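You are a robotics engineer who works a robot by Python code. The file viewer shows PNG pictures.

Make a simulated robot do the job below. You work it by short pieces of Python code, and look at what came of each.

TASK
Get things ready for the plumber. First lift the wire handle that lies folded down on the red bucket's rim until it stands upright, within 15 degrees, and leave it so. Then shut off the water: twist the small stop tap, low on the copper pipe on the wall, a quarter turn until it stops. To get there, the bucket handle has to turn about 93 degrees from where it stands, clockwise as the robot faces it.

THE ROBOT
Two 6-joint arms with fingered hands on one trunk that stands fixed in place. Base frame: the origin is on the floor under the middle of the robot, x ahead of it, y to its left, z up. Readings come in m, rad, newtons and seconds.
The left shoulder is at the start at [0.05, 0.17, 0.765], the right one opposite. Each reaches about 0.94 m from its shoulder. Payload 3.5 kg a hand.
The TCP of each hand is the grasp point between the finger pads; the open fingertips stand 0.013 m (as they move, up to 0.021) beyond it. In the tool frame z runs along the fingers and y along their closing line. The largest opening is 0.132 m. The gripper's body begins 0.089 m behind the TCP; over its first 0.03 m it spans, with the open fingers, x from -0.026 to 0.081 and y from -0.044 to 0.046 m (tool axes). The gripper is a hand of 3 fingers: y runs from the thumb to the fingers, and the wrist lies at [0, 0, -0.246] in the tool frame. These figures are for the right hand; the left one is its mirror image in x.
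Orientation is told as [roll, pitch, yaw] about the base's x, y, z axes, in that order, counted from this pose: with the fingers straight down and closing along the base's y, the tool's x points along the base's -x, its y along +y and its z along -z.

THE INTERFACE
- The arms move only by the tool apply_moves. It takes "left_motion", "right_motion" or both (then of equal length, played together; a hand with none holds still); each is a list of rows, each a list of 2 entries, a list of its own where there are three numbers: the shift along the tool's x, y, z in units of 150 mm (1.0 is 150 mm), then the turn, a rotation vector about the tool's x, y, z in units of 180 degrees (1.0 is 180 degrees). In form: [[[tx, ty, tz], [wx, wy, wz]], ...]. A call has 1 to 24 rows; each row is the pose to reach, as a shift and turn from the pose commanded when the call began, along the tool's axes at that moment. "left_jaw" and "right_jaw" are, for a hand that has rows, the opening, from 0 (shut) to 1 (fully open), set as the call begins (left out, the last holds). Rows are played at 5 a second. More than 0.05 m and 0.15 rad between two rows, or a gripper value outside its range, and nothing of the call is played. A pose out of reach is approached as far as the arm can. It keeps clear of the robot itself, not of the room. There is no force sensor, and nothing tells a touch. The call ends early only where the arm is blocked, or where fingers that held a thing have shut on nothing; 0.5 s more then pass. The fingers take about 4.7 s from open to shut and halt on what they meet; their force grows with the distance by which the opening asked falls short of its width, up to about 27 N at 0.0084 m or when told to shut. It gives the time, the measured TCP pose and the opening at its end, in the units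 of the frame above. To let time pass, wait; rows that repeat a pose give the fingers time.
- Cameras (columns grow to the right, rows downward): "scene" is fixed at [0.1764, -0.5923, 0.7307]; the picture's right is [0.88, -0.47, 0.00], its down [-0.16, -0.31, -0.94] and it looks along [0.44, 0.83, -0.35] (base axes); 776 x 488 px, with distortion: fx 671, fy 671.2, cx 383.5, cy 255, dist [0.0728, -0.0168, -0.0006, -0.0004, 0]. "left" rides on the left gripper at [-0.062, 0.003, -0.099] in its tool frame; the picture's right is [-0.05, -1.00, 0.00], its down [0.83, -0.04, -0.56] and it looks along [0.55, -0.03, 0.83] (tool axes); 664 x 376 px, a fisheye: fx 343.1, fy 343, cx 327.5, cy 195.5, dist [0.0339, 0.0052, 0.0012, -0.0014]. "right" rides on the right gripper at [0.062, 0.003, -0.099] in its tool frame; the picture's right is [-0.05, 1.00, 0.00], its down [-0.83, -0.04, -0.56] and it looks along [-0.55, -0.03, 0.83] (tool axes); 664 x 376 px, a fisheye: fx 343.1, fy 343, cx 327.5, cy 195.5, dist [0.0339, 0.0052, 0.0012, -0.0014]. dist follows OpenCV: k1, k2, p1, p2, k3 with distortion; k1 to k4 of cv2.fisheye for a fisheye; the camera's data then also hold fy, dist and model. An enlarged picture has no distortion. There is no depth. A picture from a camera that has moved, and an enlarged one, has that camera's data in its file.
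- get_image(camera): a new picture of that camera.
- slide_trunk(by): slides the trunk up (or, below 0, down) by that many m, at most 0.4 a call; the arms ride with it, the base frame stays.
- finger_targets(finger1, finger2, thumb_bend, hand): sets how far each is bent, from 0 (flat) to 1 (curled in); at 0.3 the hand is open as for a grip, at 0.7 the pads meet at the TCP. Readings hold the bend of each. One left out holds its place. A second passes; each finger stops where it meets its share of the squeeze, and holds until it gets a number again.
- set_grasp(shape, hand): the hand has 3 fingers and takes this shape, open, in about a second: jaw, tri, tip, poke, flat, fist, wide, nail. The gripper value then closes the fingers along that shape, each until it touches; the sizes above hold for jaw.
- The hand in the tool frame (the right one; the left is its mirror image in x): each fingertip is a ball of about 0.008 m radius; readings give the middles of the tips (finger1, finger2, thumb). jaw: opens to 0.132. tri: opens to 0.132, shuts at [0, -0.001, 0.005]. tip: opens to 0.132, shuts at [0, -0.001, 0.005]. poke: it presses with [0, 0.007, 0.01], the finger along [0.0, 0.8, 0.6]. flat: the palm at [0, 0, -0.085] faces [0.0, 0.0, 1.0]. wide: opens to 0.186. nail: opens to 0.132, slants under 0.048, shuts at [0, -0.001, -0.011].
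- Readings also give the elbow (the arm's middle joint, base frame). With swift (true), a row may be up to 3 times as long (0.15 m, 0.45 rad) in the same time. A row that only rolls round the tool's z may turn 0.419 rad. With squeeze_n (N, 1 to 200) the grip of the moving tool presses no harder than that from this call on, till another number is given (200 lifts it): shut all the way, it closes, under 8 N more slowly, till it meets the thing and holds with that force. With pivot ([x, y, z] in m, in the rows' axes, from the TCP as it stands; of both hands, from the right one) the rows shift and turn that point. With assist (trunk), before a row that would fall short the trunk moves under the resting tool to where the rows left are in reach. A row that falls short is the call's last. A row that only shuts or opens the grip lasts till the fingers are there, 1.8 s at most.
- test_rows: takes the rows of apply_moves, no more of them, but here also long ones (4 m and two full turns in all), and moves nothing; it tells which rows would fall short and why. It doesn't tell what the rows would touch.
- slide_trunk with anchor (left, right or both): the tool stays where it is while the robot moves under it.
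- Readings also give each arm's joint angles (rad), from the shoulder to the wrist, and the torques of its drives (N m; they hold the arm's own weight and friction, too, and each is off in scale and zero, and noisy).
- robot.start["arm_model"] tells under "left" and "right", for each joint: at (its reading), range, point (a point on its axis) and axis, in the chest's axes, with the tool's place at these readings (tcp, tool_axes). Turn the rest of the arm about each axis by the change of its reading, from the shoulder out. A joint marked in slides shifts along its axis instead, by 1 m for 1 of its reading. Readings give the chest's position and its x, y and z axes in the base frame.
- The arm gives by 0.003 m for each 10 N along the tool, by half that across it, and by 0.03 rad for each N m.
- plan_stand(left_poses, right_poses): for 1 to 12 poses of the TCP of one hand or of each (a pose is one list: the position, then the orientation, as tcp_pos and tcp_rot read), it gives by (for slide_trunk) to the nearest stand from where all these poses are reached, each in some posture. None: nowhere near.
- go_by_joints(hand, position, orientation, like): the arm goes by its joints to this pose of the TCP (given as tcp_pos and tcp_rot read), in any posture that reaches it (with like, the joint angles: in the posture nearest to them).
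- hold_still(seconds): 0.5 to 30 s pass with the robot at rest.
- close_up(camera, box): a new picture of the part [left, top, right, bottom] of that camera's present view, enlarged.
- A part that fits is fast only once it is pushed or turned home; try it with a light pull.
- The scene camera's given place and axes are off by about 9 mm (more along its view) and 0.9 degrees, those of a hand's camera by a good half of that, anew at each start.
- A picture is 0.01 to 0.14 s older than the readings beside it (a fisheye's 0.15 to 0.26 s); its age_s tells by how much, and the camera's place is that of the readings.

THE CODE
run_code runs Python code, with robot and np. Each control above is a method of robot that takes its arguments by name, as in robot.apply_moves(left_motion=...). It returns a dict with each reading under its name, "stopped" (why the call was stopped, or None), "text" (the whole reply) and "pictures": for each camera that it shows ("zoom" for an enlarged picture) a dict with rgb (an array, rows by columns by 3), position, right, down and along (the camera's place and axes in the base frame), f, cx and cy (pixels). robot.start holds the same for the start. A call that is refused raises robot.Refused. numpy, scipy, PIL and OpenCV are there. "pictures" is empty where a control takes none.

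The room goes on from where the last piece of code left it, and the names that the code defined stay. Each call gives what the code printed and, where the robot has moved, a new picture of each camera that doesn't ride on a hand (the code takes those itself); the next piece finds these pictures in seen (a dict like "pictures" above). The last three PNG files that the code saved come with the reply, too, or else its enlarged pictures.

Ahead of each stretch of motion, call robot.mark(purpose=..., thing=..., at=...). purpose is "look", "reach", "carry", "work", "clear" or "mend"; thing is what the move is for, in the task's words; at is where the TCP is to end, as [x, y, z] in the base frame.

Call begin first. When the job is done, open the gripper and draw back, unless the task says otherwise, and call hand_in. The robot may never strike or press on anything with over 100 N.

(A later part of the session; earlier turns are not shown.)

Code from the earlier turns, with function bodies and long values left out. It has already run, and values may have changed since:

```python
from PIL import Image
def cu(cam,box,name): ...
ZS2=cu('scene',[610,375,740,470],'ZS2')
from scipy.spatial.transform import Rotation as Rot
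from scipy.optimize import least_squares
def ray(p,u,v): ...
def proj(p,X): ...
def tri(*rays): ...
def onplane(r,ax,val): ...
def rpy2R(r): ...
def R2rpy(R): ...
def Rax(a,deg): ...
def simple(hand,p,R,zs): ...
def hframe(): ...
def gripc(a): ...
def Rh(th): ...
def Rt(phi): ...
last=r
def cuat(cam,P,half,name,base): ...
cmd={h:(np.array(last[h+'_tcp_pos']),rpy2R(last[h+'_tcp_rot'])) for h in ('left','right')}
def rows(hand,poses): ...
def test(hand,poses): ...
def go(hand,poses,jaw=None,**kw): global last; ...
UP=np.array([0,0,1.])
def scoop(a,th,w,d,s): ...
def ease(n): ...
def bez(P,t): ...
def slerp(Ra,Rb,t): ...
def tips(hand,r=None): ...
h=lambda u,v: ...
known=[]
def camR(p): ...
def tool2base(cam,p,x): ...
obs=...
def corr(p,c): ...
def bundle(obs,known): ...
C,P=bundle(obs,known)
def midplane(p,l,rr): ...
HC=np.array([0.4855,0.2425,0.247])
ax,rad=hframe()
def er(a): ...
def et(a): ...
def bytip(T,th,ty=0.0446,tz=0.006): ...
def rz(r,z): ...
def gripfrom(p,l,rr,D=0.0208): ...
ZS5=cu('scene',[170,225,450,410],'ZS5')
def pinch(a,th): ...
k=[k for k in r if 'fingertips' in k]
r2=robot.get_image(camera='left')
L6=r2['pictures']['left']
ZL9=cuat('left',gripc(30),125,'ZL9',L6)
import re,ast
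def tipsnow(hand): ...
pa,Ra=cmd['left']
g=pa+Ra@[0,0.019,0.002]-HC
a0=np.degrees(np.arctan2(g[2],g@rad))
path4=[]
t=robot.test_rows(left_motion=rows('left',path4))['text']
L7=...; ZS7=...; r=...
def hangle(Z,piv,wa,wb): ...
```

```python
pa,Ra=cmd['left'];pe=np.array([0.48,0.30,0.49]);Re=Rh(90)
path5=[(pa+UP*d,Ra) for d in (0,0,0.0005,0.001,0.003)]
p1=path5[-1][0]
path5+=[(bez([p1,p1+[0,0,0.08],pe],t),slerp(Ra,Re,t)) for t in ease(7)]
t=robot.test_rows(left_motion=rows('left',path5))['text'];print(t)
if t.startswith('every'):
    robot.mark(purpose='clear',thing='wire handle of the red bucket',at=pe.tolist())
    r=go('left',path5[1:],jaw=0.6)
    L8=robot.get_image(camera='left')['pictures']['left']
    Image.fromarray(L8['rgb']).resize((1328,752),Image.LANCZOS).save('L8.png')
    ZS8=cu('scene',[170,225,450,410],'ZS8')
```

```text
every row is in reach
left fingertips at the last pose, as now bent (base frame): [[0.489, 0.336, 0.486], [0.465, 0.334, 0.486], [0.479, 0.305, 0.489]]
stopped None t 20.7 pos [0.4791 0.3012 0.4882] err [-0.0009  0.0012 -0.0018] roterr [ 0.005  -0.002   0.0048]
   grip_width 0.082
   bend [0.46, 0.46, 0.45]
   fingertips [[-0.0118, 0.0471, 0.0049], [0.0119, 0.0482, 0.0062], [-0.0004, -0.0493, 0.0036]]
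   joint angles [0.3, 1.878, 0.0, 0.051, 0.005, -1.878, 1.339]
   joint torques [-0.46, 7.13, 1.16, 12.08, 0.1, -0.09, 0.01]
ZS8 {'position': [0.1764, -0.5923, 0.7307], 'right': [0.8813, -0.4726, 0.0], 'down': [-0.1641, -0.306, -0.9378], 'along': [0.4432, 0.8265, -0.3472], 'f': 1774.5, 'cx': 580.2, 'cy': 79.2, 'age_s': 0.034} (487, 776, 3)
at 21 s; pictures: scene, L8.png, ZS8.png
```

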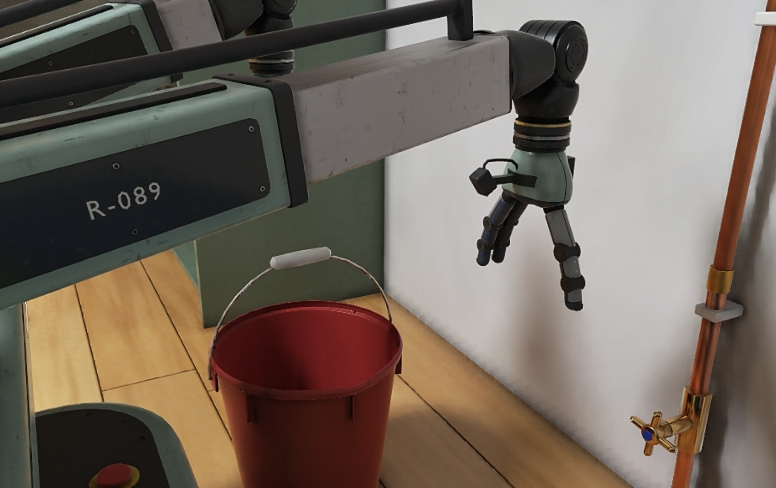

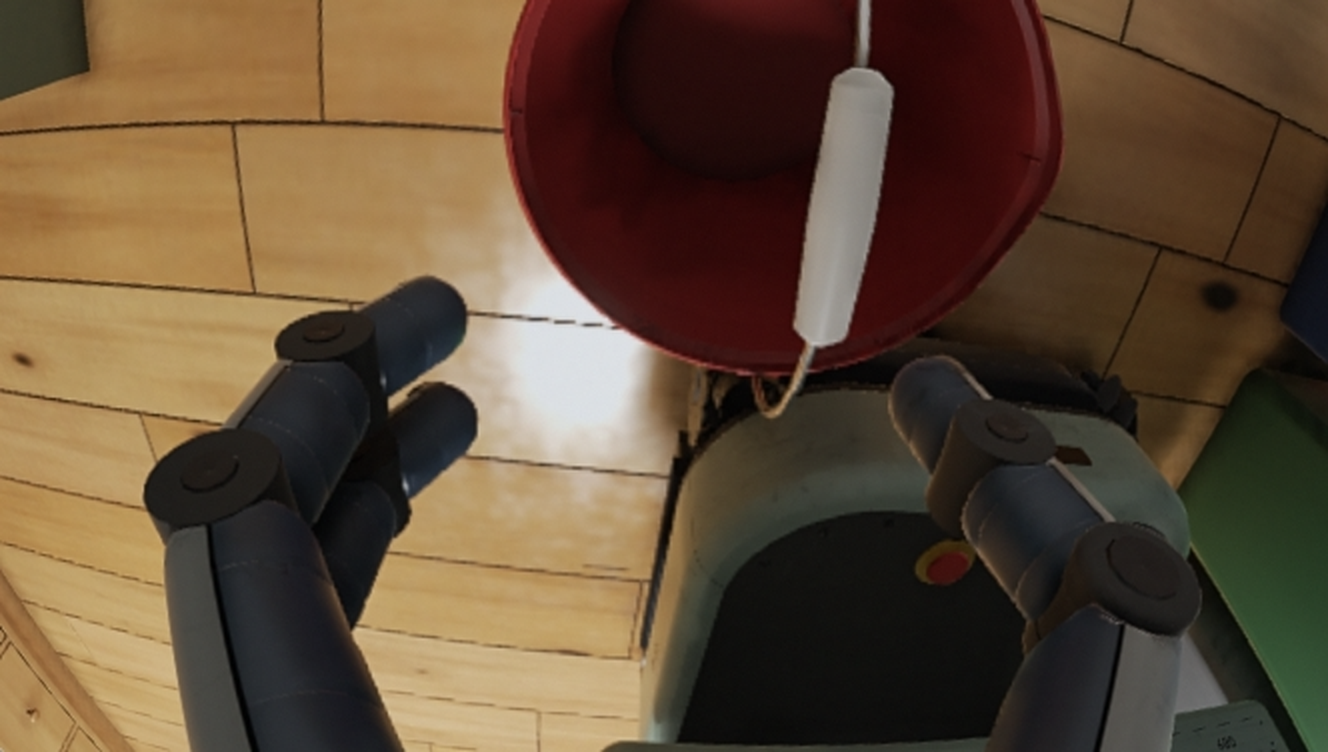

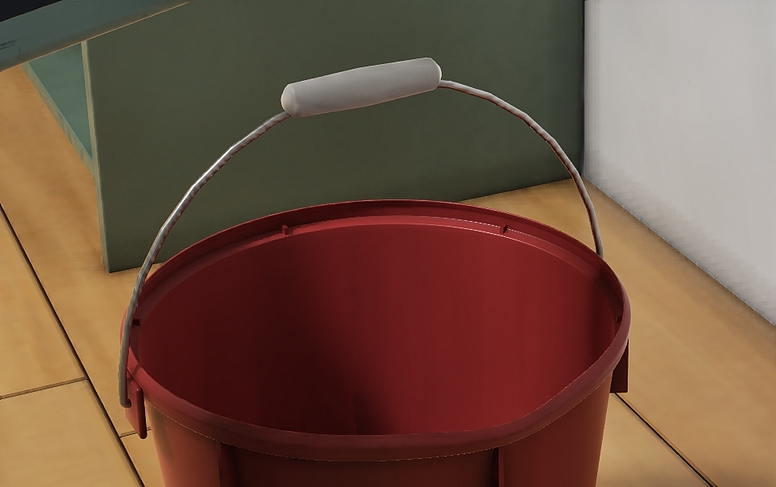

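```python
TAP=np.array([0.8364,-0.0897,0.2034])
print(last['right_tcp_pos'],last['right_tcp_rot'],cmd['right'][0],last['chest position'])
cmd['right']=(np.array([0.6684,-0.0246,0.4325]),rpy2R([0.0005,0,-0.0005]))
pa,Ra=cmd['right'];pe=TAP-[0.045,0,0];Re=Rt(-39.5)
path6=[(bez([pa,pa+[0.01,-0.04,-0.08],pe-[0.06,0,0],pe],t),slerp(Ra,Re,t)) for t in ease(16)]
for p,R in path6: print(p,p-0.246*R[:,2],{k:float(v) for k,v in simple('right',p,R,0.595).items()})
print(robot.test_rows(right_motion=rows('right',path6+[(TAP,Re),(TAP,Rt(10)),(TAP,Rt(65))]))['text'])
```

```text
[0.6692, -0.0243, 0.4317] [0.002, 0.0, -0.001] [ 0.6685 -0.025   0.4328] [-0.0004, -0.0002, 0.5936]
[ 0.6697 -0.029   0.4234] [ 0.656  -0.0243  0.669 ] {'ext': 0.208, 'pitch': 6.8, 'wr': 93.9}
[ 0.6718 -0.0344  0.411 ] [ 0.6406 -0.0241  0.6548] {'ext': 0.191, 'pitch': 5.6, 'wr': 89.1}
[ 0.675  -0.0405  0.3955] [ 0.6231 -0.0241  0.6354] {'ext': 0.173, 'pitch': 3.9, 'wr': 83.0}
[ 0.6795 -0.047   0.377 ] [ 0.6044 -0.0248  0.6102] {'ext': 0.153, 'pitch': 1.5, 'wr': 75.7}
[ 0.6854 -0.0537  0.3562] [ 0.5857 -0.0262  0.5794] {'ext': 0.135, 'pitch': -1.6, 'wr': 67.2}
[ 0.6927 -0.0603  0.3338] [ 0.5679 -0.0286  0.5434] {'ext': 0.119, 'pitch': -5.5, 'wr': 57.6}
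[ 0.7013 -0.0665  0.3107] [ 0.552  -0.0322  0.5031] {'ext': 0.109, 'pitch': -10.0, 'wr': 47.5}
[ 0.7112 -0.0721  0.2879] [ 0.539  -0.0369  0.4601] {'ext': 0.104, 'pitch': -14.9, 'wr': 37.2}
[ 0.7219 -0.077   0.2667] [ 0.5294 -0.0427  0.416 ] {'ext': 0.107, 'pitch': -19.8, 'wr': 27.9}
[ 0.7332 -0.0811  0.2478] [ 0.5236 -0.0494  0.3727] {'ext': 0.117, 'pitch': -24.5, 'wr': 21.1}
[ 0.7447 -0.0843  0.2321] [ 0.5215 -0.0567  0.3319] {'ext': 0.132, 'pitch': -28.5, 'wr': 19.0}
[ 0.756  -0.0867  0.22  ] [ 0.5228 -0.0643  0.2951] {'ext': 0.15, 'pitch': -31.8, 'wr': 21.5}
[ 0.7667 -0.0883  0.2116] [ 0.5268 -0.0718  0.2635] {'ext': 0.169, 'pitch': -34.3, 'wr': 26.2}
[ 0.7765 -0.0892  0.2064] [ 0.5327 -0.0788  0.2376] {'ext': 0.187, 'pitch': -36.0, 'wr': 31.2}
[ 0.7848 -0.0896  0.204 ] [ 0.5392 -0.0848  0.2177] {'ext': 0.204, 'pitch': -37.2, 'wr': 35.5}
[ 0.7914 -0.0897  0.2034] [ 0.5454 -0.0897  0.2034] {'ext': 0.217, 'pitch': -38.0, 'wr': 38.9}
long row 0.0 0.864
long row 0.0 0.96
every row is in reach
right fingertips at the last pose, as now bent (base frame): [[0.842, -0.048, 0.266], [0.842, -0.07, 0.276], [0.841, -0.122, 0.136]]
at 21 s; pictures: scene
```

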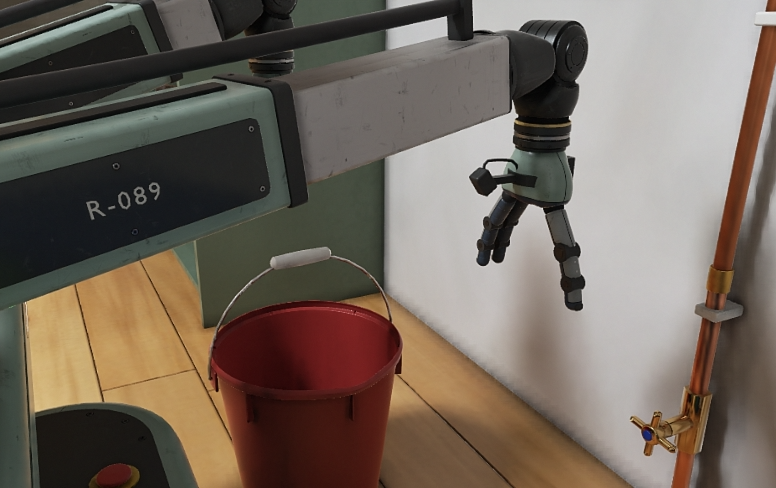

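```python
def fk(hand,q,chest=np.array([0,0,0.5945])):
    m=robot.start['arm_model'][hand];p=np.array(m['tcp']);R=np.array(m['tool_axes']).T
    for i in range(6,-1,-1):
        a=np.array(m['axis'][i]);d=q[i]-m['at'][i]
        if not a.any(): continue
        a=a/np.linalg.norm(a)
        if m['slides'][i]: p=p+a*d
        else:
            M=Rot.from_rotvec(a*d).as_matrix();c=np.array(m['point'][i]);p=c+M@(p-c);R=M@R
    A=np.array(robot.start['chest axes']).T
    return chest+A@p,Rot.from_matrix(A@R).as_matrix()
def ik(hand,p,R,q0):
    def f(q):
        pp,RR=fk(hand,q);return np.concatenate([pp-p,0.3*Rot.from_matrix(R.T@RR).as_rotvec(),[q[2]]])
    return least_squares(f,q0).x
qa=ik('right',pa,Ra,np.array(last['right_joint angles']))
qb=ik('right',pe,Re,[-0.16,0.9,0,0.22,0.2,0.68,-2.2])
print(qa,qb,ik('right',TAP,Re,qb),ik('right',TAP,Rt(60),qb),sep='\n')
ts=np.arange(1,21)/20;ts=0.7*ts+0.3*(3*ts**2-2*ts**3)
path6=[]
for t in ts:
    q=qa+(qb-qa)*t;q[3]-=0.125*np.sin(np.pi*t**1.25)
    path6.append(fk('right',q));print(path6[-1][0],q)
path6[-1]=(pe,Re)
print(robot.test_rows(right_motion=rows('right',path6+[(TAP,Re),(TAP,Rt(10)),(TAP,Rt(65))]))['text'])
```

```text
[-0.2313  1.7017  0.      0.221   0.0006 -1.7016 -1.3389]
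[-0.1615  0.9078  0.      0.2166  0.2587  0.6795 -2.463 ]
[-0.1483  0.9485  0.      0.2522  0.2507  0.6374 -2.463 ]
[-0.1484  0.9485  0.      0.2522  0.251   0.6375 -0.7267]
[ 0.6782 -0.0216  0.4135] [-0.2287  1.6722  0.      0.2144  0.0102 -1.6131 -1.3807]
[ 0.6856 -0.0191  0.3936] [-0.2258  1.6395  0.      0.2044  0.0208 -1.5149 -1.4271]
[ 0.6914 -0.0171  0.3739] [-0.2227  1.6039  0.      0.192   0.0324 -1.4082 -1.4774]
[ 0.6956 -0.0156  0.3551] [-0.2193  1.5658  0.      0.1779  0.0448 -1.294  -1.5314]
[ 0.6984 -0.0148  0.338 ] [-0.2158  1.5256  0.      0.1625  0.0579 -1.1733 -1.5883]
[ 0.7003 -0.0147  0.3231] [-0.2121  1.4836  0.      0.1467  0.0715 -1.0473 -1.6478]
[ 0.7016 -0.0156  0.3107] [-0.2083  1.4401  0.      0.1313  0.0856 -0.917  -1.7093]
[ 0.7031 -0.0173  0.3008] [-0.2044  1.3956  0.      0.1173  0.1001 -0.7834 -1.7724]
[ 0.7054 -0.0199  0.2932] [-0.2004  1.3504  0.      0.1058  0.1148 -0.6478 -1.8364]
[ 0.7092 -0.0233  0.2873] [-0.1964  1.3048  0.      0.0977  0.1296 -0.511  -1.901 ]
[ 0.7147 -0.0277  0.2825] [-0.1924  1.2592  0.      0.0938  0.1445 -0.3743 -1.9655]
[ 0.7222 -0.0328  0.278 ] [-0.1884  1.2139  0.      0.0945  0.1592 -0.2386 -2.0296]
[ 0.7315 -0.0386  0.2729] [-0.1845  1.1694  0.      0.1     0.1736 -0.1051 -2.0926]
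[ 0.742  -0.0451  0.2666] [-0.1807  1.126   0.      0.1101  0.1878  0.0252 -2.1541]
[ 0.7531 -0.0522  0.2589] [-0.177   1.0839  0.      0.124   0.2014  0.1512 -2.2136]
[ 0.7639 -0.0596  0.2495] [-0.1735  1.0437  0.      0.141   0.2145  0.2719 -2.2706]
[ 0.7736 -0.0672  0.2388] [-0.1701  1.0056  0.      0.1599  0.2269  0.3861 -2.3245]
[ 0.7817 -0.075   0.2271] [-0.167   0.97    0.      0.1794  0.2384  0.4928 -2.3749]
[ 0.7876 -0.0825  0.2151] [-0.1641  0.9373  0.      0.1987  0.2491  0.591  -2.4212]
[ 0.7914 -0.0897  0.2034] [-0.1615  0.9078  0.      0.2166  0.2587  0.6795 -2.463 ]
long row 0.0 0.864
long row 0.0 0.96
every row is in reach
right fingertips at the last pose, as now bent (base frame): [[0.842, -0.048, 0.266], [0.842, -0.07, 0.276], [0.841, -0.122, 0.136]]
at 21 s; pictures: scene
```

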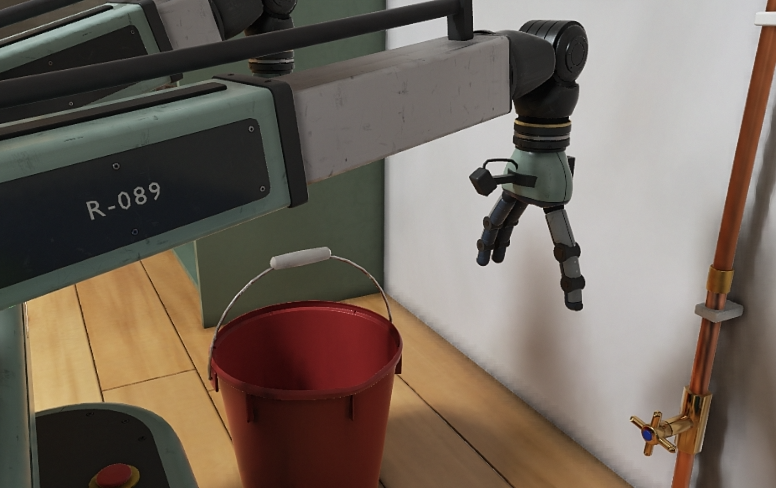

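```python
Re=Rt(50.5);qb=ik('right',pe,Re,qb+[0,0,0,0,0,0,1.57]);print(qb)
best=None
for n in (19,20,21,22):
    ts=np.arange(1,n+1)/n;ts=0.7*ts+0.3*(3*ts**2-2*ts**3)
    m=np.abs(qa[5]+(qb[5]-qa[5])*ts).min();print(n,m)
    if best is None or m>best[0]: best=(m,ts)
path6=[]
for t in best[1]:
    q=qa+(qb-qa)*t;q[3]-=0.125*np.sin(np.pi*t**1.25)
    path6.append(fk('right',q))
path6[-1]=(pe,Re)
t=robot.test_rows(right_motion=rows('right',path6))['text'];print(t)
if t.startswith('every'):
    robot.mark(purpose='reach',thing='stop tap',at=TAP.tolist())
    r=go('right',path6,jaw=0.66)
    R3=robot.get_image(camera='right')['pictures']['right']
    Image.fromarray(R3['rgb']).resize((1328,752),Image.LANCZOS).save('R3.png')
    ZR6=cuat('right',TAP,105,'ZR6',corr(R3,C['right']))
    ZS9=cu('scene',[560,360,750,480],'ZS9')
    print({k:proj(corr(ZR6,C['right']),P[k])[0] for k in ('cap','top','bot','+y','-y')})
    print(proj(corr(ZS9,C['scene']),tips('right')),proj(corr(R3,C['right']),tips('right'))*2+.5);st3=last
```

```text
[-0.1617  0.9078  0.      0.2166  0.259   0.6796 -0.8925]
19 0.015510327401765833
20 0.025227808143478025
21 0.061235179696494946
22 0.021717947775210744
every row is in reach
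right fingertips at the last pose, as now bent (base frame): [[0.797, -0.034, 0.253], [0.797, -0.052, 0.268], [0.796, -0.138, 0.146]]
stopped None t 25.5 pos [ 0.7916 -0.0907  0.2019] err [ 0.0002 -0.001  -0.0015] roterr [-0.0023  0.0037 -0.0026]
   grip_width 0.0844
   bend [0.44, 0.44, 0.45]
   fingertips [[0.0119, 0.0511, 0.0056], [-0.0123, 0.0506, 0.0054], [0.0002, -0.0534, 0.0029]]
   joint angles [-0.157, 0.908, 0.0, 0.216, 0.244, 0.679, -0.883]
   joint torques [0.98, 10.53, -0.84, -14.54, -0.04, 1.01, 0.04]
ZR6 {'position': [0.691, -0.0414, 0.1644], 'right': [-0.0003, 0.5964, 0.8027], 'down': [-0.5533, -0.6688, 0.4966], 'along': [0.833, -0.4439, 0.3302], 'f': 975.2, 'cx': 340.1, 'cy': 537.7, 'age_s': 0.199} (664, 664, 3)
ZS9 {'position': [0.1764, -0.5923, 0.7307], 'right': [0.8813, -0.4726, 0.0], 'down': [-0.1641, -0.306, -0.9378], 'along': [0.4432, 0.8265, -0.3472], 'f': 2739.2, 'cx': -701.5, 'cy': -420.6, 'age_s': 0.049} (487, 776, 3)
{'cap': array([334.0471, 381.2087]), 'top': array([471.8694, 468.1645]), 'bot': array([170.2065, 222.174 ]), '+y': array([476.9765, 211.9466]), '-y': array([210.5712, 476.3287])}
[[207.1799 185.5043]
 [256.9219 174.6491]
 [353.3077 511.7014]] [[924.8923 281.5886]
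 [904.3523 395.5372]
 [356.8753 371.6568]]
at 25 s; pictures: scene, R3.png, ZR6.png, ZS9.png
```

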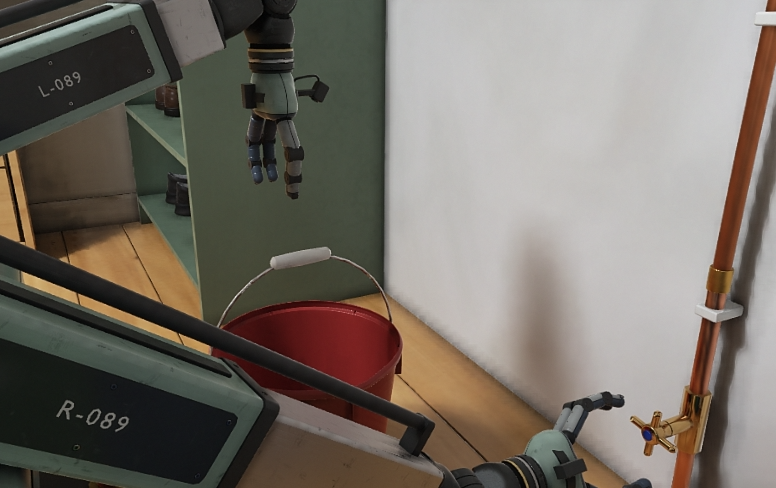

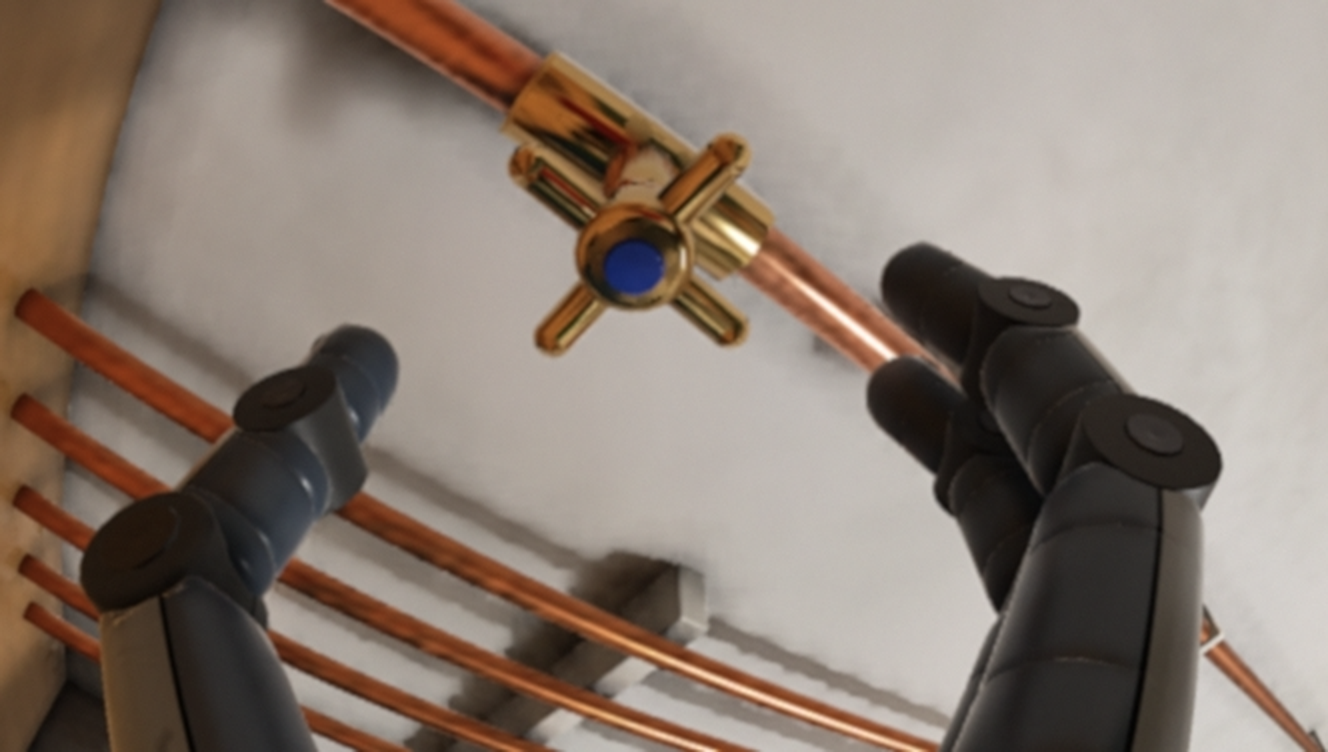

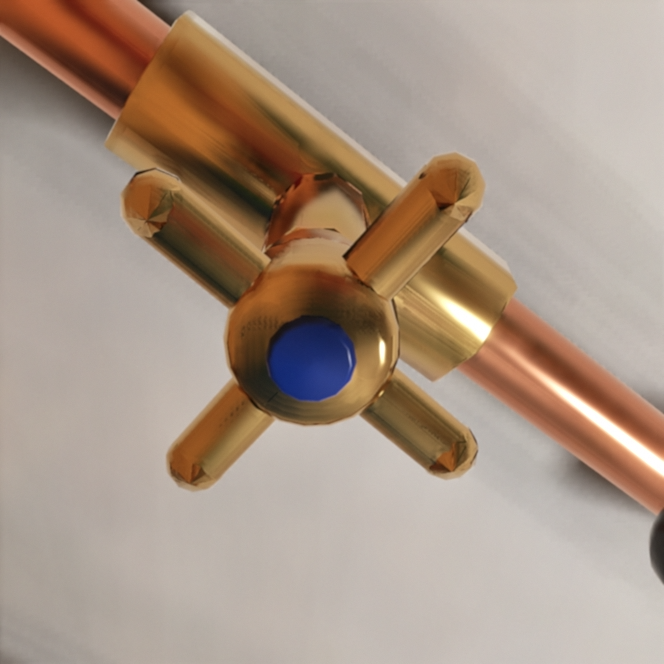

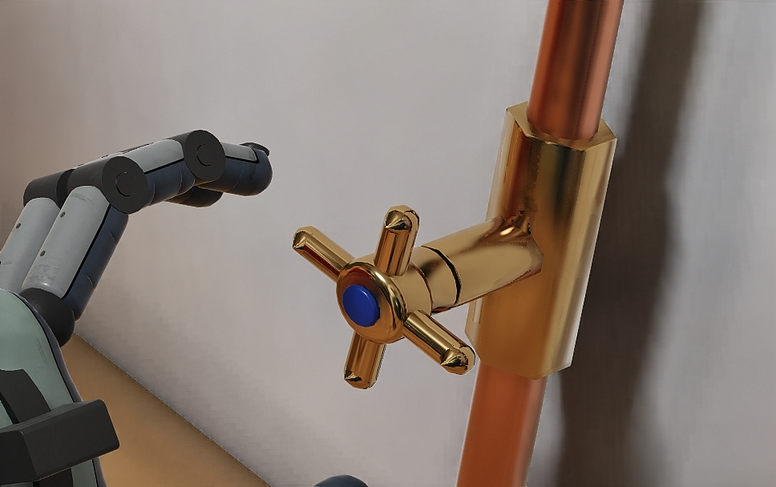

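```python
for k,uv in {'cap':(311,360),'top':(450,450),'bot':(154,203),'+y':(453,187),'-y':(194,464)}.items(): obs[k].append(('right',ZR6,uv))
for uv,X in zip([(199,184),(249,171),(341,505)],tips('right',st3)): known.append(('scene',ZS9,uv,X,0.0012))
for uv,x in zip([h(921,280),h(901,391),h(357,365)],st3['right_fingertips']): known.append(('right',R3,uv,tool2base('right',R3,x),0.0007))
C,P=bundle({k:v for k,v in obs.items() if k not in ('wa','wb','ga','gb')},known)
TAP=np.mean([P[k] for k in ('top','bot','+y','-y')],0);print(TAP)
v=P['top']-P['bot'];w=P['+y']-P['-y'];print(np.degrees(np.arctan2(-v[1],v[2])),np.degrees(np.arctan2(w[2],w[1])),np.cross(w,v)/np.linalg.norm(np.cross(w,v)),np.linalg.norm(v),np.linalg.norm(w))
for nm,Z,c in (('hand',ZR6,'right'),('scene',ZS2,'scene')):
    Q=np.array([onplane(ray(corr(Z,C[c]),*[o[2] for o in obs[k] if o[1] is Z][0]),0,TAP[0]) for k in ('top','bot','+y','-y')]);print(nm,Q.mean(0),np.linalg.norm(Q[0]-Q[1]),np.linalg.norm(Q[2]-Q[3]))
print(fk('right',st3['right_joint angles'])[0])
```

```text
cost 63.2719209504907 max 4.4949452140736215
scene [ 0.0003 -0.0023  0.0054 -0.0078 -0.0057 -0.0089]
left [-0.007  -0.0039 -0.0067 -0.0016  0.0083  0.0059]
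right [ 0.0036  0.0006 -0.0008 -0.0054  0.0003 -0.0022]
pfar [0.6327 0.2497 0.252 ] [0.0011 0.0013 0.0021]
lug [0.6296 0.2292 0.2529] [0.0011 0.0013 0.0021]
n1 [0.4775 0.3712 0.2593] [0.001  0.0013 0.0013]
n2 [0.3679 0.2972 0.2608] [0.0011 0.0015 0.0011]
n3 [0.5996 0.3168 0.2563] [0.0014 0.0028 0.0022]
cap [ 0.8305 -0.0908  0.2011] [0.0012 0.0009 0.0011]
top [ 0.8399 -0.0933  0.2326] [0.0011 0.0008 0.001 ]
bot [ 0.8396 -0.0881  0.1693] [0.0013 0.0009 0.0011]
+y [ 0.8399 -0.0596  0.2041] [0.0012 0.0009 0.0011]
-y [ 0.8402 -0.1222  0.1981] [0.0012 0.0009 0.0011]
[ 0.8399 -0.0908  0.201 ]
4.693446012664213 5.49856481403839 [ 1.      0.0057 -0.0045] 0.06352672919152268 0.06281785179201725
hand [ 0.8399 -0.0911  0.2004] 0.0633346470292098 0.06372231737764342
scene [ 0.8399 -0.0908  0.2012] 0.06430648071741155 0.06358980621771798
[ 0.7914 -0.0909  0.2043]
at 25 s; pictures: none, as the robot has not moved
```

```python
G=np.array([0.8372,-0.0902,0.2013])
pa,Ra=cmd['right']
path7=[(bez([pa,[pa[0]+0.015,G[1],G[2]],G],t),Ra) for t in ease(5)]
robot.mark(purpose='reach',thing='stop tap',at=G.tolist())
r=go('right',path7,jaw=0.5)
if not r['stopped']:
    r=go('right',[path7[-1]],jaw=0.0,squeeze_n=20)
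R4=robot.get_image(camera='right')['pictures']['right']
ZR7=cuat('right',TAP,140,'ZR7',corr(R4,C['right']))
ZS10=cu('scene',[560,360,750,480],'ZS10')
print(tips('right')-TAP)
```

```text
stopped None t 27.5 pos [ 0.8385 -0.0916  0.2019] err [ 0.0013 -0.0014  0.0006] roterr [-0.0016  0.0029 -0.0026]
   grip_width 0.0656
   bend [0.5, 0.5, 0.5]
   fingertips [[0.0126, 0.0395, 0.0051], [-0.0119, 0.0393, 0.0058], [-0.0001, -0.0424, 0.0043]]
   joint angles [-0.143, 0.949, 0.0, 0.253, 0.236, 0.634, -0.883]
   joint torques [1.08, 12.13, -0.83, -13.97, -0.09, 0.94, 0.07]
stopped None t 29.9 pos [ 0.8391 -0.0917  0.2024] err [ 0.0019 -0.0015  0.0011] roterr [-0.0003  0.0037 -0.0026]
   grip_width 0.0291
   bend [0.61, 0.58, 0.63]
   fingertips [[0.012, 0.0237, 0.0053], [-0.012, 0.0279, 0.005], [-0.0005, -0.0189, 0.0048]]
   joint angles [-0.143, 0.951, 0.0, 0.253, 0.239, 0.632, -0.887]
   joint torques [0.47, 11.38, -0.82, -15.49, -0.07, 0.81, 0.06]
ZR7 {'position': [0.7395, -0.0404, 0.1662], 'right': [0.0001, 0.5981, 0.8014], 'down': [-0.5523, -0.6681, 0.4987], 'along': [0.8337, -0.4427, 0.3303], 'f': 719.7, 'cx': 375.4, 'cy': 375.4, 'age_s': 0.194} (664, 664, 3)
ZS10 {'position': [0.1764, -0.5923, 0.7307], 'right': [0.8813, -0.4726, 0.0], 'down': [-0.1641, -0.306, -0.9378], 'along': [0.4432, 0.8265, -0.3472], 'f': 2739.2, 'cx': -701.5, 'cy': -420.6, 'age_s': 0.043} (487, 776, 3)
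[[ 0.0044  0.0235  0.012 ]
 [ 0.0042  0.0077  0.0305]
 [ 0.004  -0.0133 -0.0129]]
at 30 s; pictures: scene, ZR7.png, ZS10.png
```

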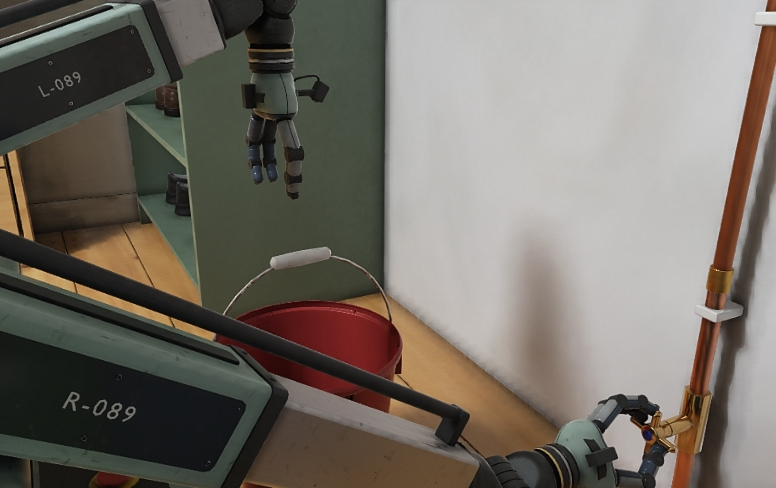

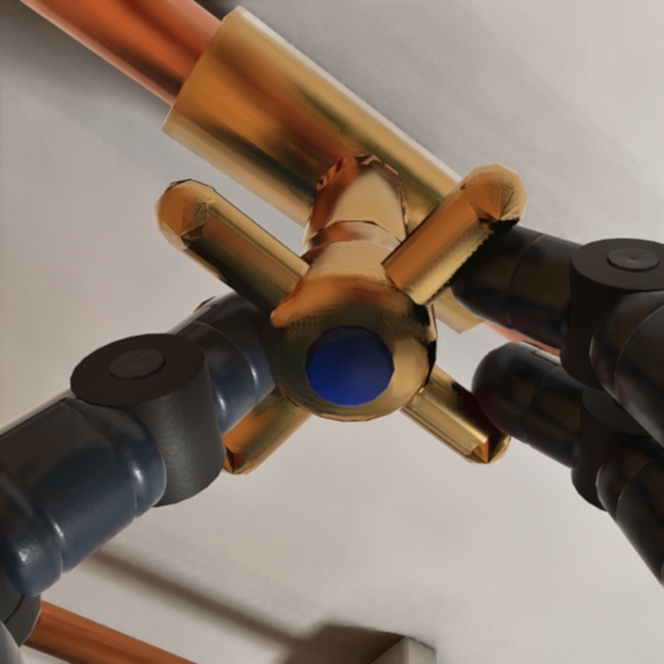

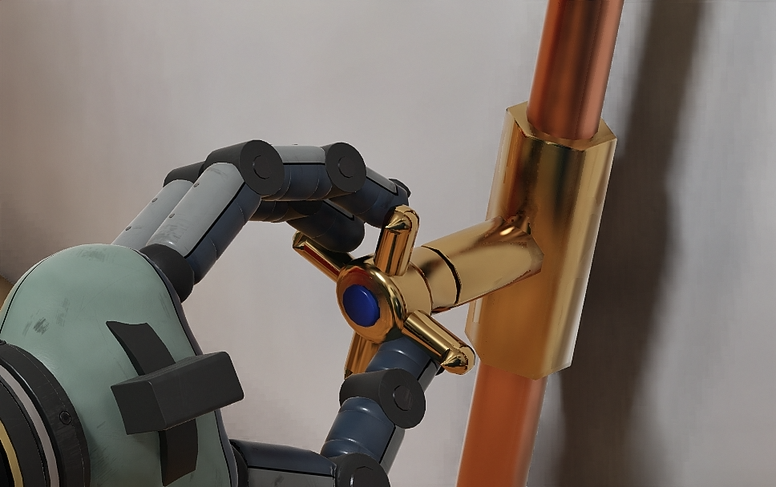

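```python
robot.mark(purpose='work',thing='stop tap',at=G.tolist())
r=go('right',[(G,Rt(50.5+a)) for a in (2,5,9)])
R5=robot.get_image(camera='right')['pictures']['right']
ZR8=cuat('right',TAP,140,'ZR8',corr(R5,C['right']))
ZS11=cu('scene',[560,360,750,480],'ZS11')
def spokes(a): return np.array([TAP+Rax([1,0,0],5.1+a+k)@[0,0,0.0317] for k in (0,90,180,270)])
for a in (0,9): print(a,proj(corr(ZS11,C['scene']),spokes(a)).round(0).tolist())
```

```text
stopped None t 31.0 pos [ 0.839  -0.0917  0.2023] err [ 0.0018 -0.0015  0.001 ] roterr [ 0.0059  0.0015 -0.0187]
   grip_width 0.0289
   bend [0.61, 0.58, 0.63]
   fingertips [[0.0124, 0.0221, 0.0052], [-0.012, 0.0279, 0.005], [-0.0004, -0.02, 0.0038]]
   joint angles [-0.145, 0.951, 0.0, 0.253, 0.248, 0.628, -0.75]
   joint torques [0.76, 11.2, -0.85, -17.41, 0.17, 1.02, 0.5]
ZR8 {'position': [0.7395, -0.0367, 0.174], 'right': [0.0057, 0.4762, 0.8793], 'down': [-0.5538, -0.7307, 0.3993], 'along': [0.8327, -0.4893, 0.2595], 'f': 718.3, 'cx': 370.2, 'cy': 383.2, 'age_s': 0.196} (664, 664, 3)
ZS11 {'position': [0.1764, -0.5923, 0.7307], 'right': [0.8813, -0.4726, 0.0], 'down': [-0.1641, -0.306, -0.9378], 'along': [0.4432, 0.8265, -0.3472], 'f': 2739.2, 'cx': -701.5, 'cy': -420.6, 'age_s': 0.046} (487, 776, 3)
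0 [[402.0, 220.0], [459.0, 360.0], [360.0, 375.0], [307.0, 241.0]]
9 [[414.0, 230.0], [454.0, 371.0], [349.0, 364.0], [311.0, 230.0]]
at 31 s; pictures: scene, ZR8.png, ZS11.png
```

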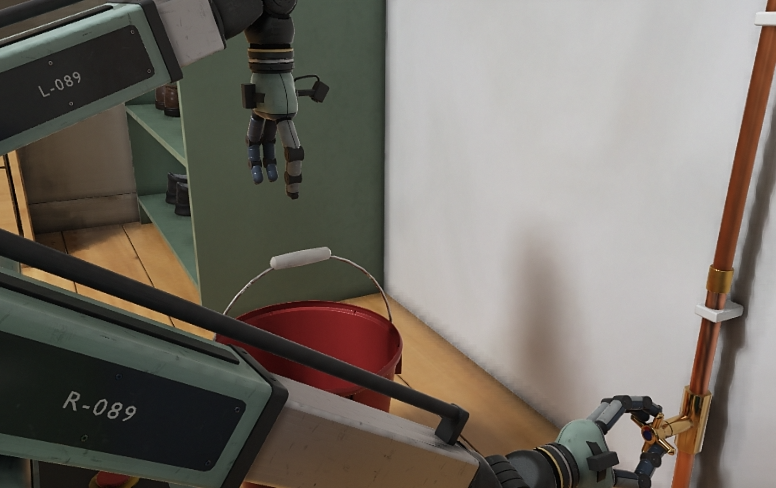

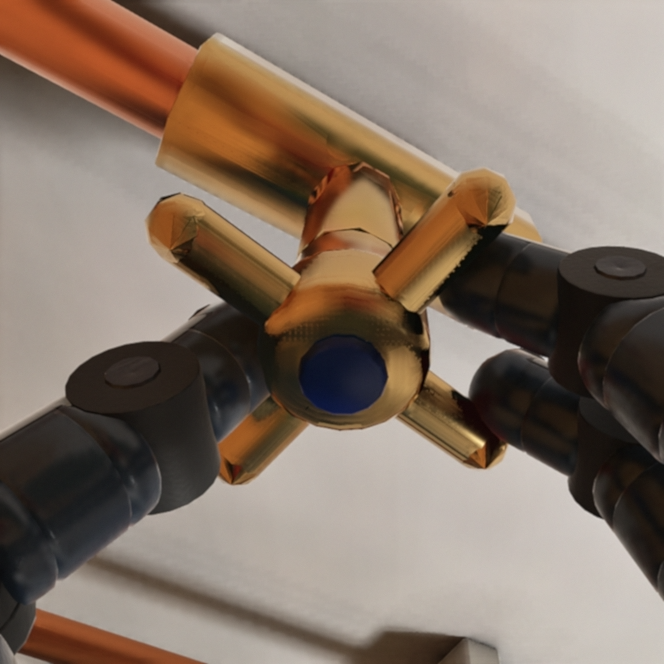

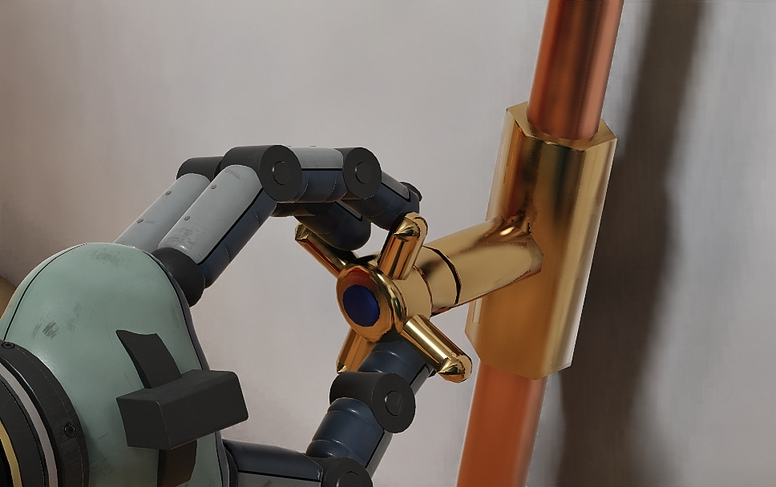

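```python
r=go('right',[(G,Rt(50.5+9+78*t)) for t in ease(12)])
R6=robot.get_image(camera='right')['pictures']['right']
ZR9=cuat('right',TAP,140,'ZR9',corr(R6,C['right']))
ZS12=cu('scene',[560,360,750,480],'ZS12')
for a in (80,85,90): print(a,proj(corr(ZS12,C['scene']),spokes(a)).round(0).tolist())
```

```text
stopped None t 33.9 pos [ 0.8384 -0.0917  0.1992] err [ 0.0012 -0.0015 -0.0021] roterr [ 0.0077 -0.003  -0.021 ]
   grip_width 0.0289
   bend [0.62, 0.58, 0.63]
   fingertips [[0.0124, 0.0221, 0.0052], [-0.012, 0.0279, 0.005], [-0.0004, -0.02, 0.0038]]
   joint angles [-0.141, 0.949, 0.0, 0.253, 0.234, 0.627, 0.62]
   joint torques [-0.33, 13.97, -0.8, -18.62, -0.17, 1.96, 0.49]
ZR9 {'position': [0.7399, -0.0507, 0.248], 'right': [0.0085, -0.7576, 0.6527], 'down': [-0.5572, -0.5455, -0.6261], 'along': [0.8303, -0.3584, -0.4267], 'f': 721.1, 'cx': 354.3, 'cy': 375.1, 'age_s': 0.204} (664, 664, 3)
ZS12 {'position': [0.1764, -0.5923, 0.7307], 'right': [0.8813, -0.4726, 0.0], 'down': [-0.1641, -0.306, -0.9378], 'along': [0.4432, 0.8265, -0.3472], 'f': 2739.2, 'cx': -701.5, 'cy': -420.6, 'age_s': 0.053} (487, 776, 3)
80 [[462.0, 345.0], [373.0, 384.0], [305.0, 255.0], [388.0, 211.0]]
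85 [[461.0, 353.0], [366.0, 380.0], [305.0, 248.0], [395.0, 215.0]]
90 [[459.0, 360.0], [360.0, 375.0], [307.0, 241.0], [402.0, 220.0]]
at 34 s; pictures: scene, ZR9.png, ZS12.png
```

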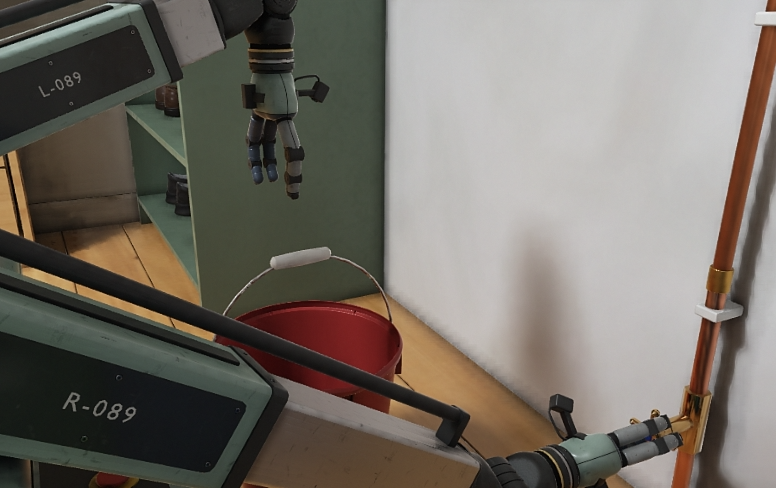

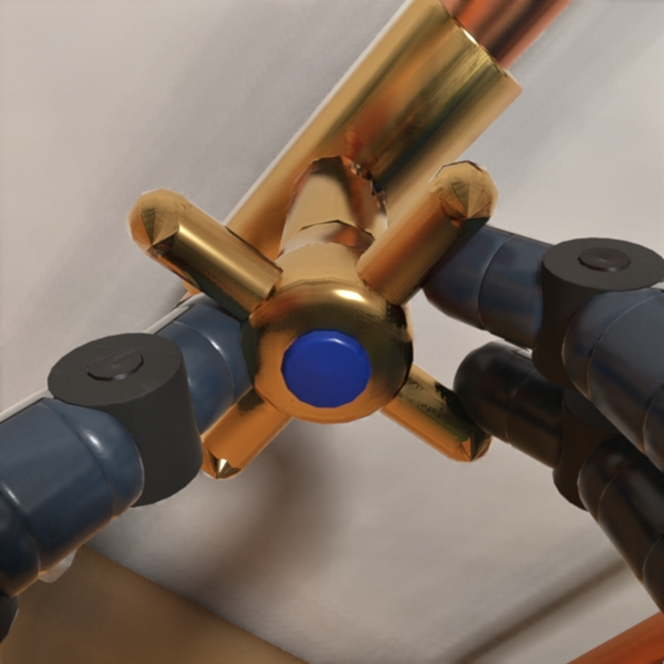

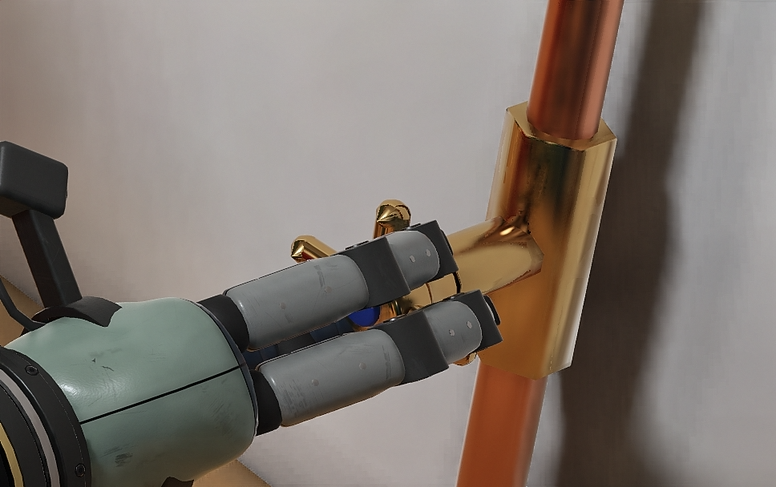

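```python
r=go('right',[(G,Rt(50.5+a)) for a in (90,92.5,94.5,95.5)])
R7=robot.get_image(camera='right')['pictures']['right']
ZR10=cuat('right',TAP,140,'ZR10',corr(R7,C['right']))
ZS13=cu('scene',[560,360,750,480],'ZS13')
for a in (88,90,92,94): print(a,proj(corr(ZS13,C['scene']),spokes(a)).round(0).tolist())
```

```text
stopped None t 35.6 pos [ 0.8396 -0.0898  0.2011] err [ 0.0024  0.0004 -0.0002] roterr [ 0.0073  0.0009 -0.0294]
   grip_width 0.0291
   bend [0.62, 0.56, 0.63]
   fingertips [[0.0118, 0.0213, 0.005], [-0.013, 0.0308, 0.0066], [-0.0004, -0.02, 0.0038]]
   joint angles [-0.143, 0.949, 0.0, 0.253, 0.236, 0.632, 0.757]
   joint torques [1.38, 11.3, -0.82, -17.65, 0.65, 1.06, 1.13]
ZR10 {'position': [0.7396, -0.0571, 0.2542], 'right': [0.0069, -0.841, 0.541], 'down': [-0.555, -0.4532, -0.6975], 'along': [0.8318, -0.2955, -0.4699], 'f': 722.9, 'cx': 357.0, 'cy': 367.5, 'age_s': 0.191} (664, 664, 3)
ZS13 {'position': [0.1764, -0.5923, 0.7307], 'right': [0.8813, -0.4726, 0.0], 'down': [-0.1641, -0.306, -0.9378], 'along': [0.4432, 0.8265, -0.3472], 'f': 2739.2, 'cx': -701.5, 'cy': -420.6, 'age_s': 0.04} (487, 776, 3)
88 [[460.0, 357.0], [363.0, 377.0], [306.0, 243.0], [400.0, 218.0]]
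90 [[459.0, 360.0], [360.0, 375.0], [307.0, 241.0], [402.0, 220.0]]
92 [[458.0, 362.0], [357.0, 373.0], [308.0, 238.0], [405.0, 222.0]]
94 [[457.0, 365.0], [355.0, 370.0], [308.0, 236.0], [408.0, 224.0]]
at 36 s; pictures: scene, ZR10.png, ZS13.png
```

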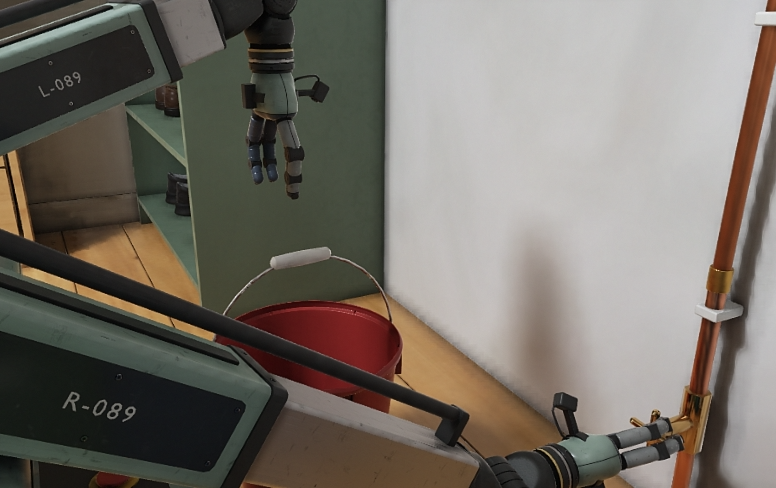

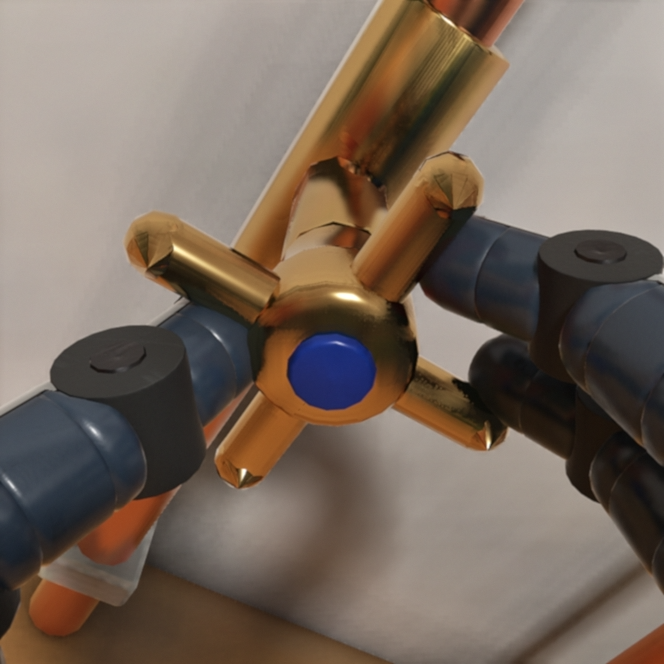

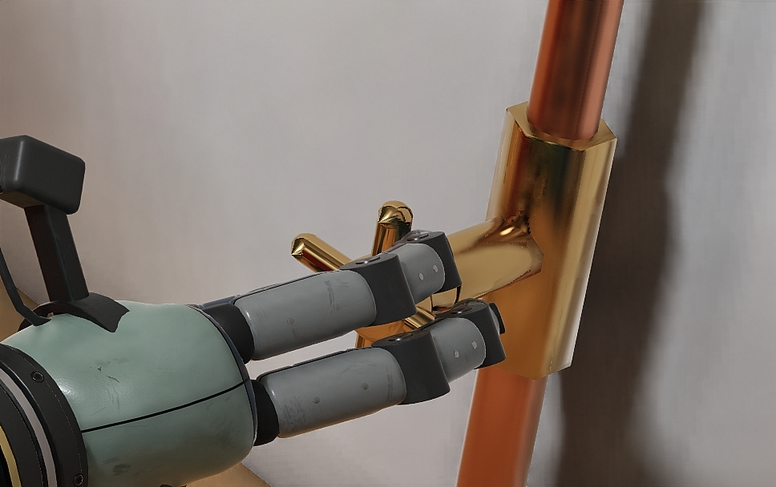

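```python
pa,Ra=cmd['right'];pe=pa+[-0.12,0,0.02]
path8=[(pa,Ra)]+[(bez([pa,pa-[0.07,0,0],pe],t),Ra) for t in (0.04,0.14,0.3,0.5,0.7,0.88,1.0)]
t=robot.test_rows(right_motion=rows('right',path8))['text'];print(t)
robot.mark(purpose='clear',thing='stop tap',at=pe.tolist())
r=go('right',path8[:1],jaw=0.5)
if r['right_grip_width']>0.055 and t.startswith('every'):
    r=go('right',path8[1:],jaw=1.0)
ZS14=cu('scene',[560,360,750,480],'ZS14')
ZS15=cu('scene',[170,225,450,410],'ZS15')
L9=robot.get_image(camera='left')['pictures']['left']
Image.fromarray(L9['rgb']).resize((1328,752),Image.LANCZOS).save('L9.png')
print(proj(corr(ZS14,C['scene']),spokes(85.5)).round(0).tolist())
```

```text
right hand would fall short: row 5, 6, 7, 8 (row 5: the arm would meet the robot's body; short by 0.01 m and 0.0 rad; the last pose is in reach with the trunk moved by -0.05 m; with assist the robot looks for a place from which the rows are in reach)
right fingertips at the last pose, as now bent (base frame): [[0.723, -0.101, 0.243], [0.724, -0.123, 0.229], [0.722, -0.074, 0.21]]
stopped None t 37.0 pos [ 0.8364 -0.0914  0.2009] err [-0.0008 -0.0012 -0.0004] roterr [-0.0002 -0.0007  0.0036]
   grip_width 0.0663
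   bend [0.5, 0.49, 0.5]
   fingertips [[0.0117, 0.0392, 0.0049], [-0.0125, 0.0417, 0.0055], [0.0001, -0.0416, 0.0045]]
   joint angles [-0.145, 0.948, 0.0, 0.253, 0.243, 0.635, 0.784]
   joint torques [1.06, 12.05, -0.83, -13.66, -0.1, 0.93, 0.04]
ZS14 {'position': [0.1764, -0.5923, 0.7307], 'right': [0.8813, -0.4726, 0.0], 'down': [-0.1641, -0.306, -0.9378], 'along': [0.4432, 0.8265, -0.3472], 'f': 2739.2, 'cx': -701.5, 'cy': -420.6, 'age_s': 0.044} (487, 776, 3)
ZS15 {'position': [0.1764, -0.5923, 0.7307], 'right': [0.8813, -0.4726, 0.0], 'down': [-0.1641, -0.306, -0.9378], 'along': [0.4432, 0.8265, -0.3472], 'f': 1774.5, 'cx': 580.2, 'cy': 79.2, 'age_s': 0.044} (487, 776, 3)
[[460.0, 353.0], [366.0, 379.0], [306.0, 247.0], [396.0, 216.0]]
at 37 s; pictures: scene, ZS14.png, ZS15.png, L9.png
```

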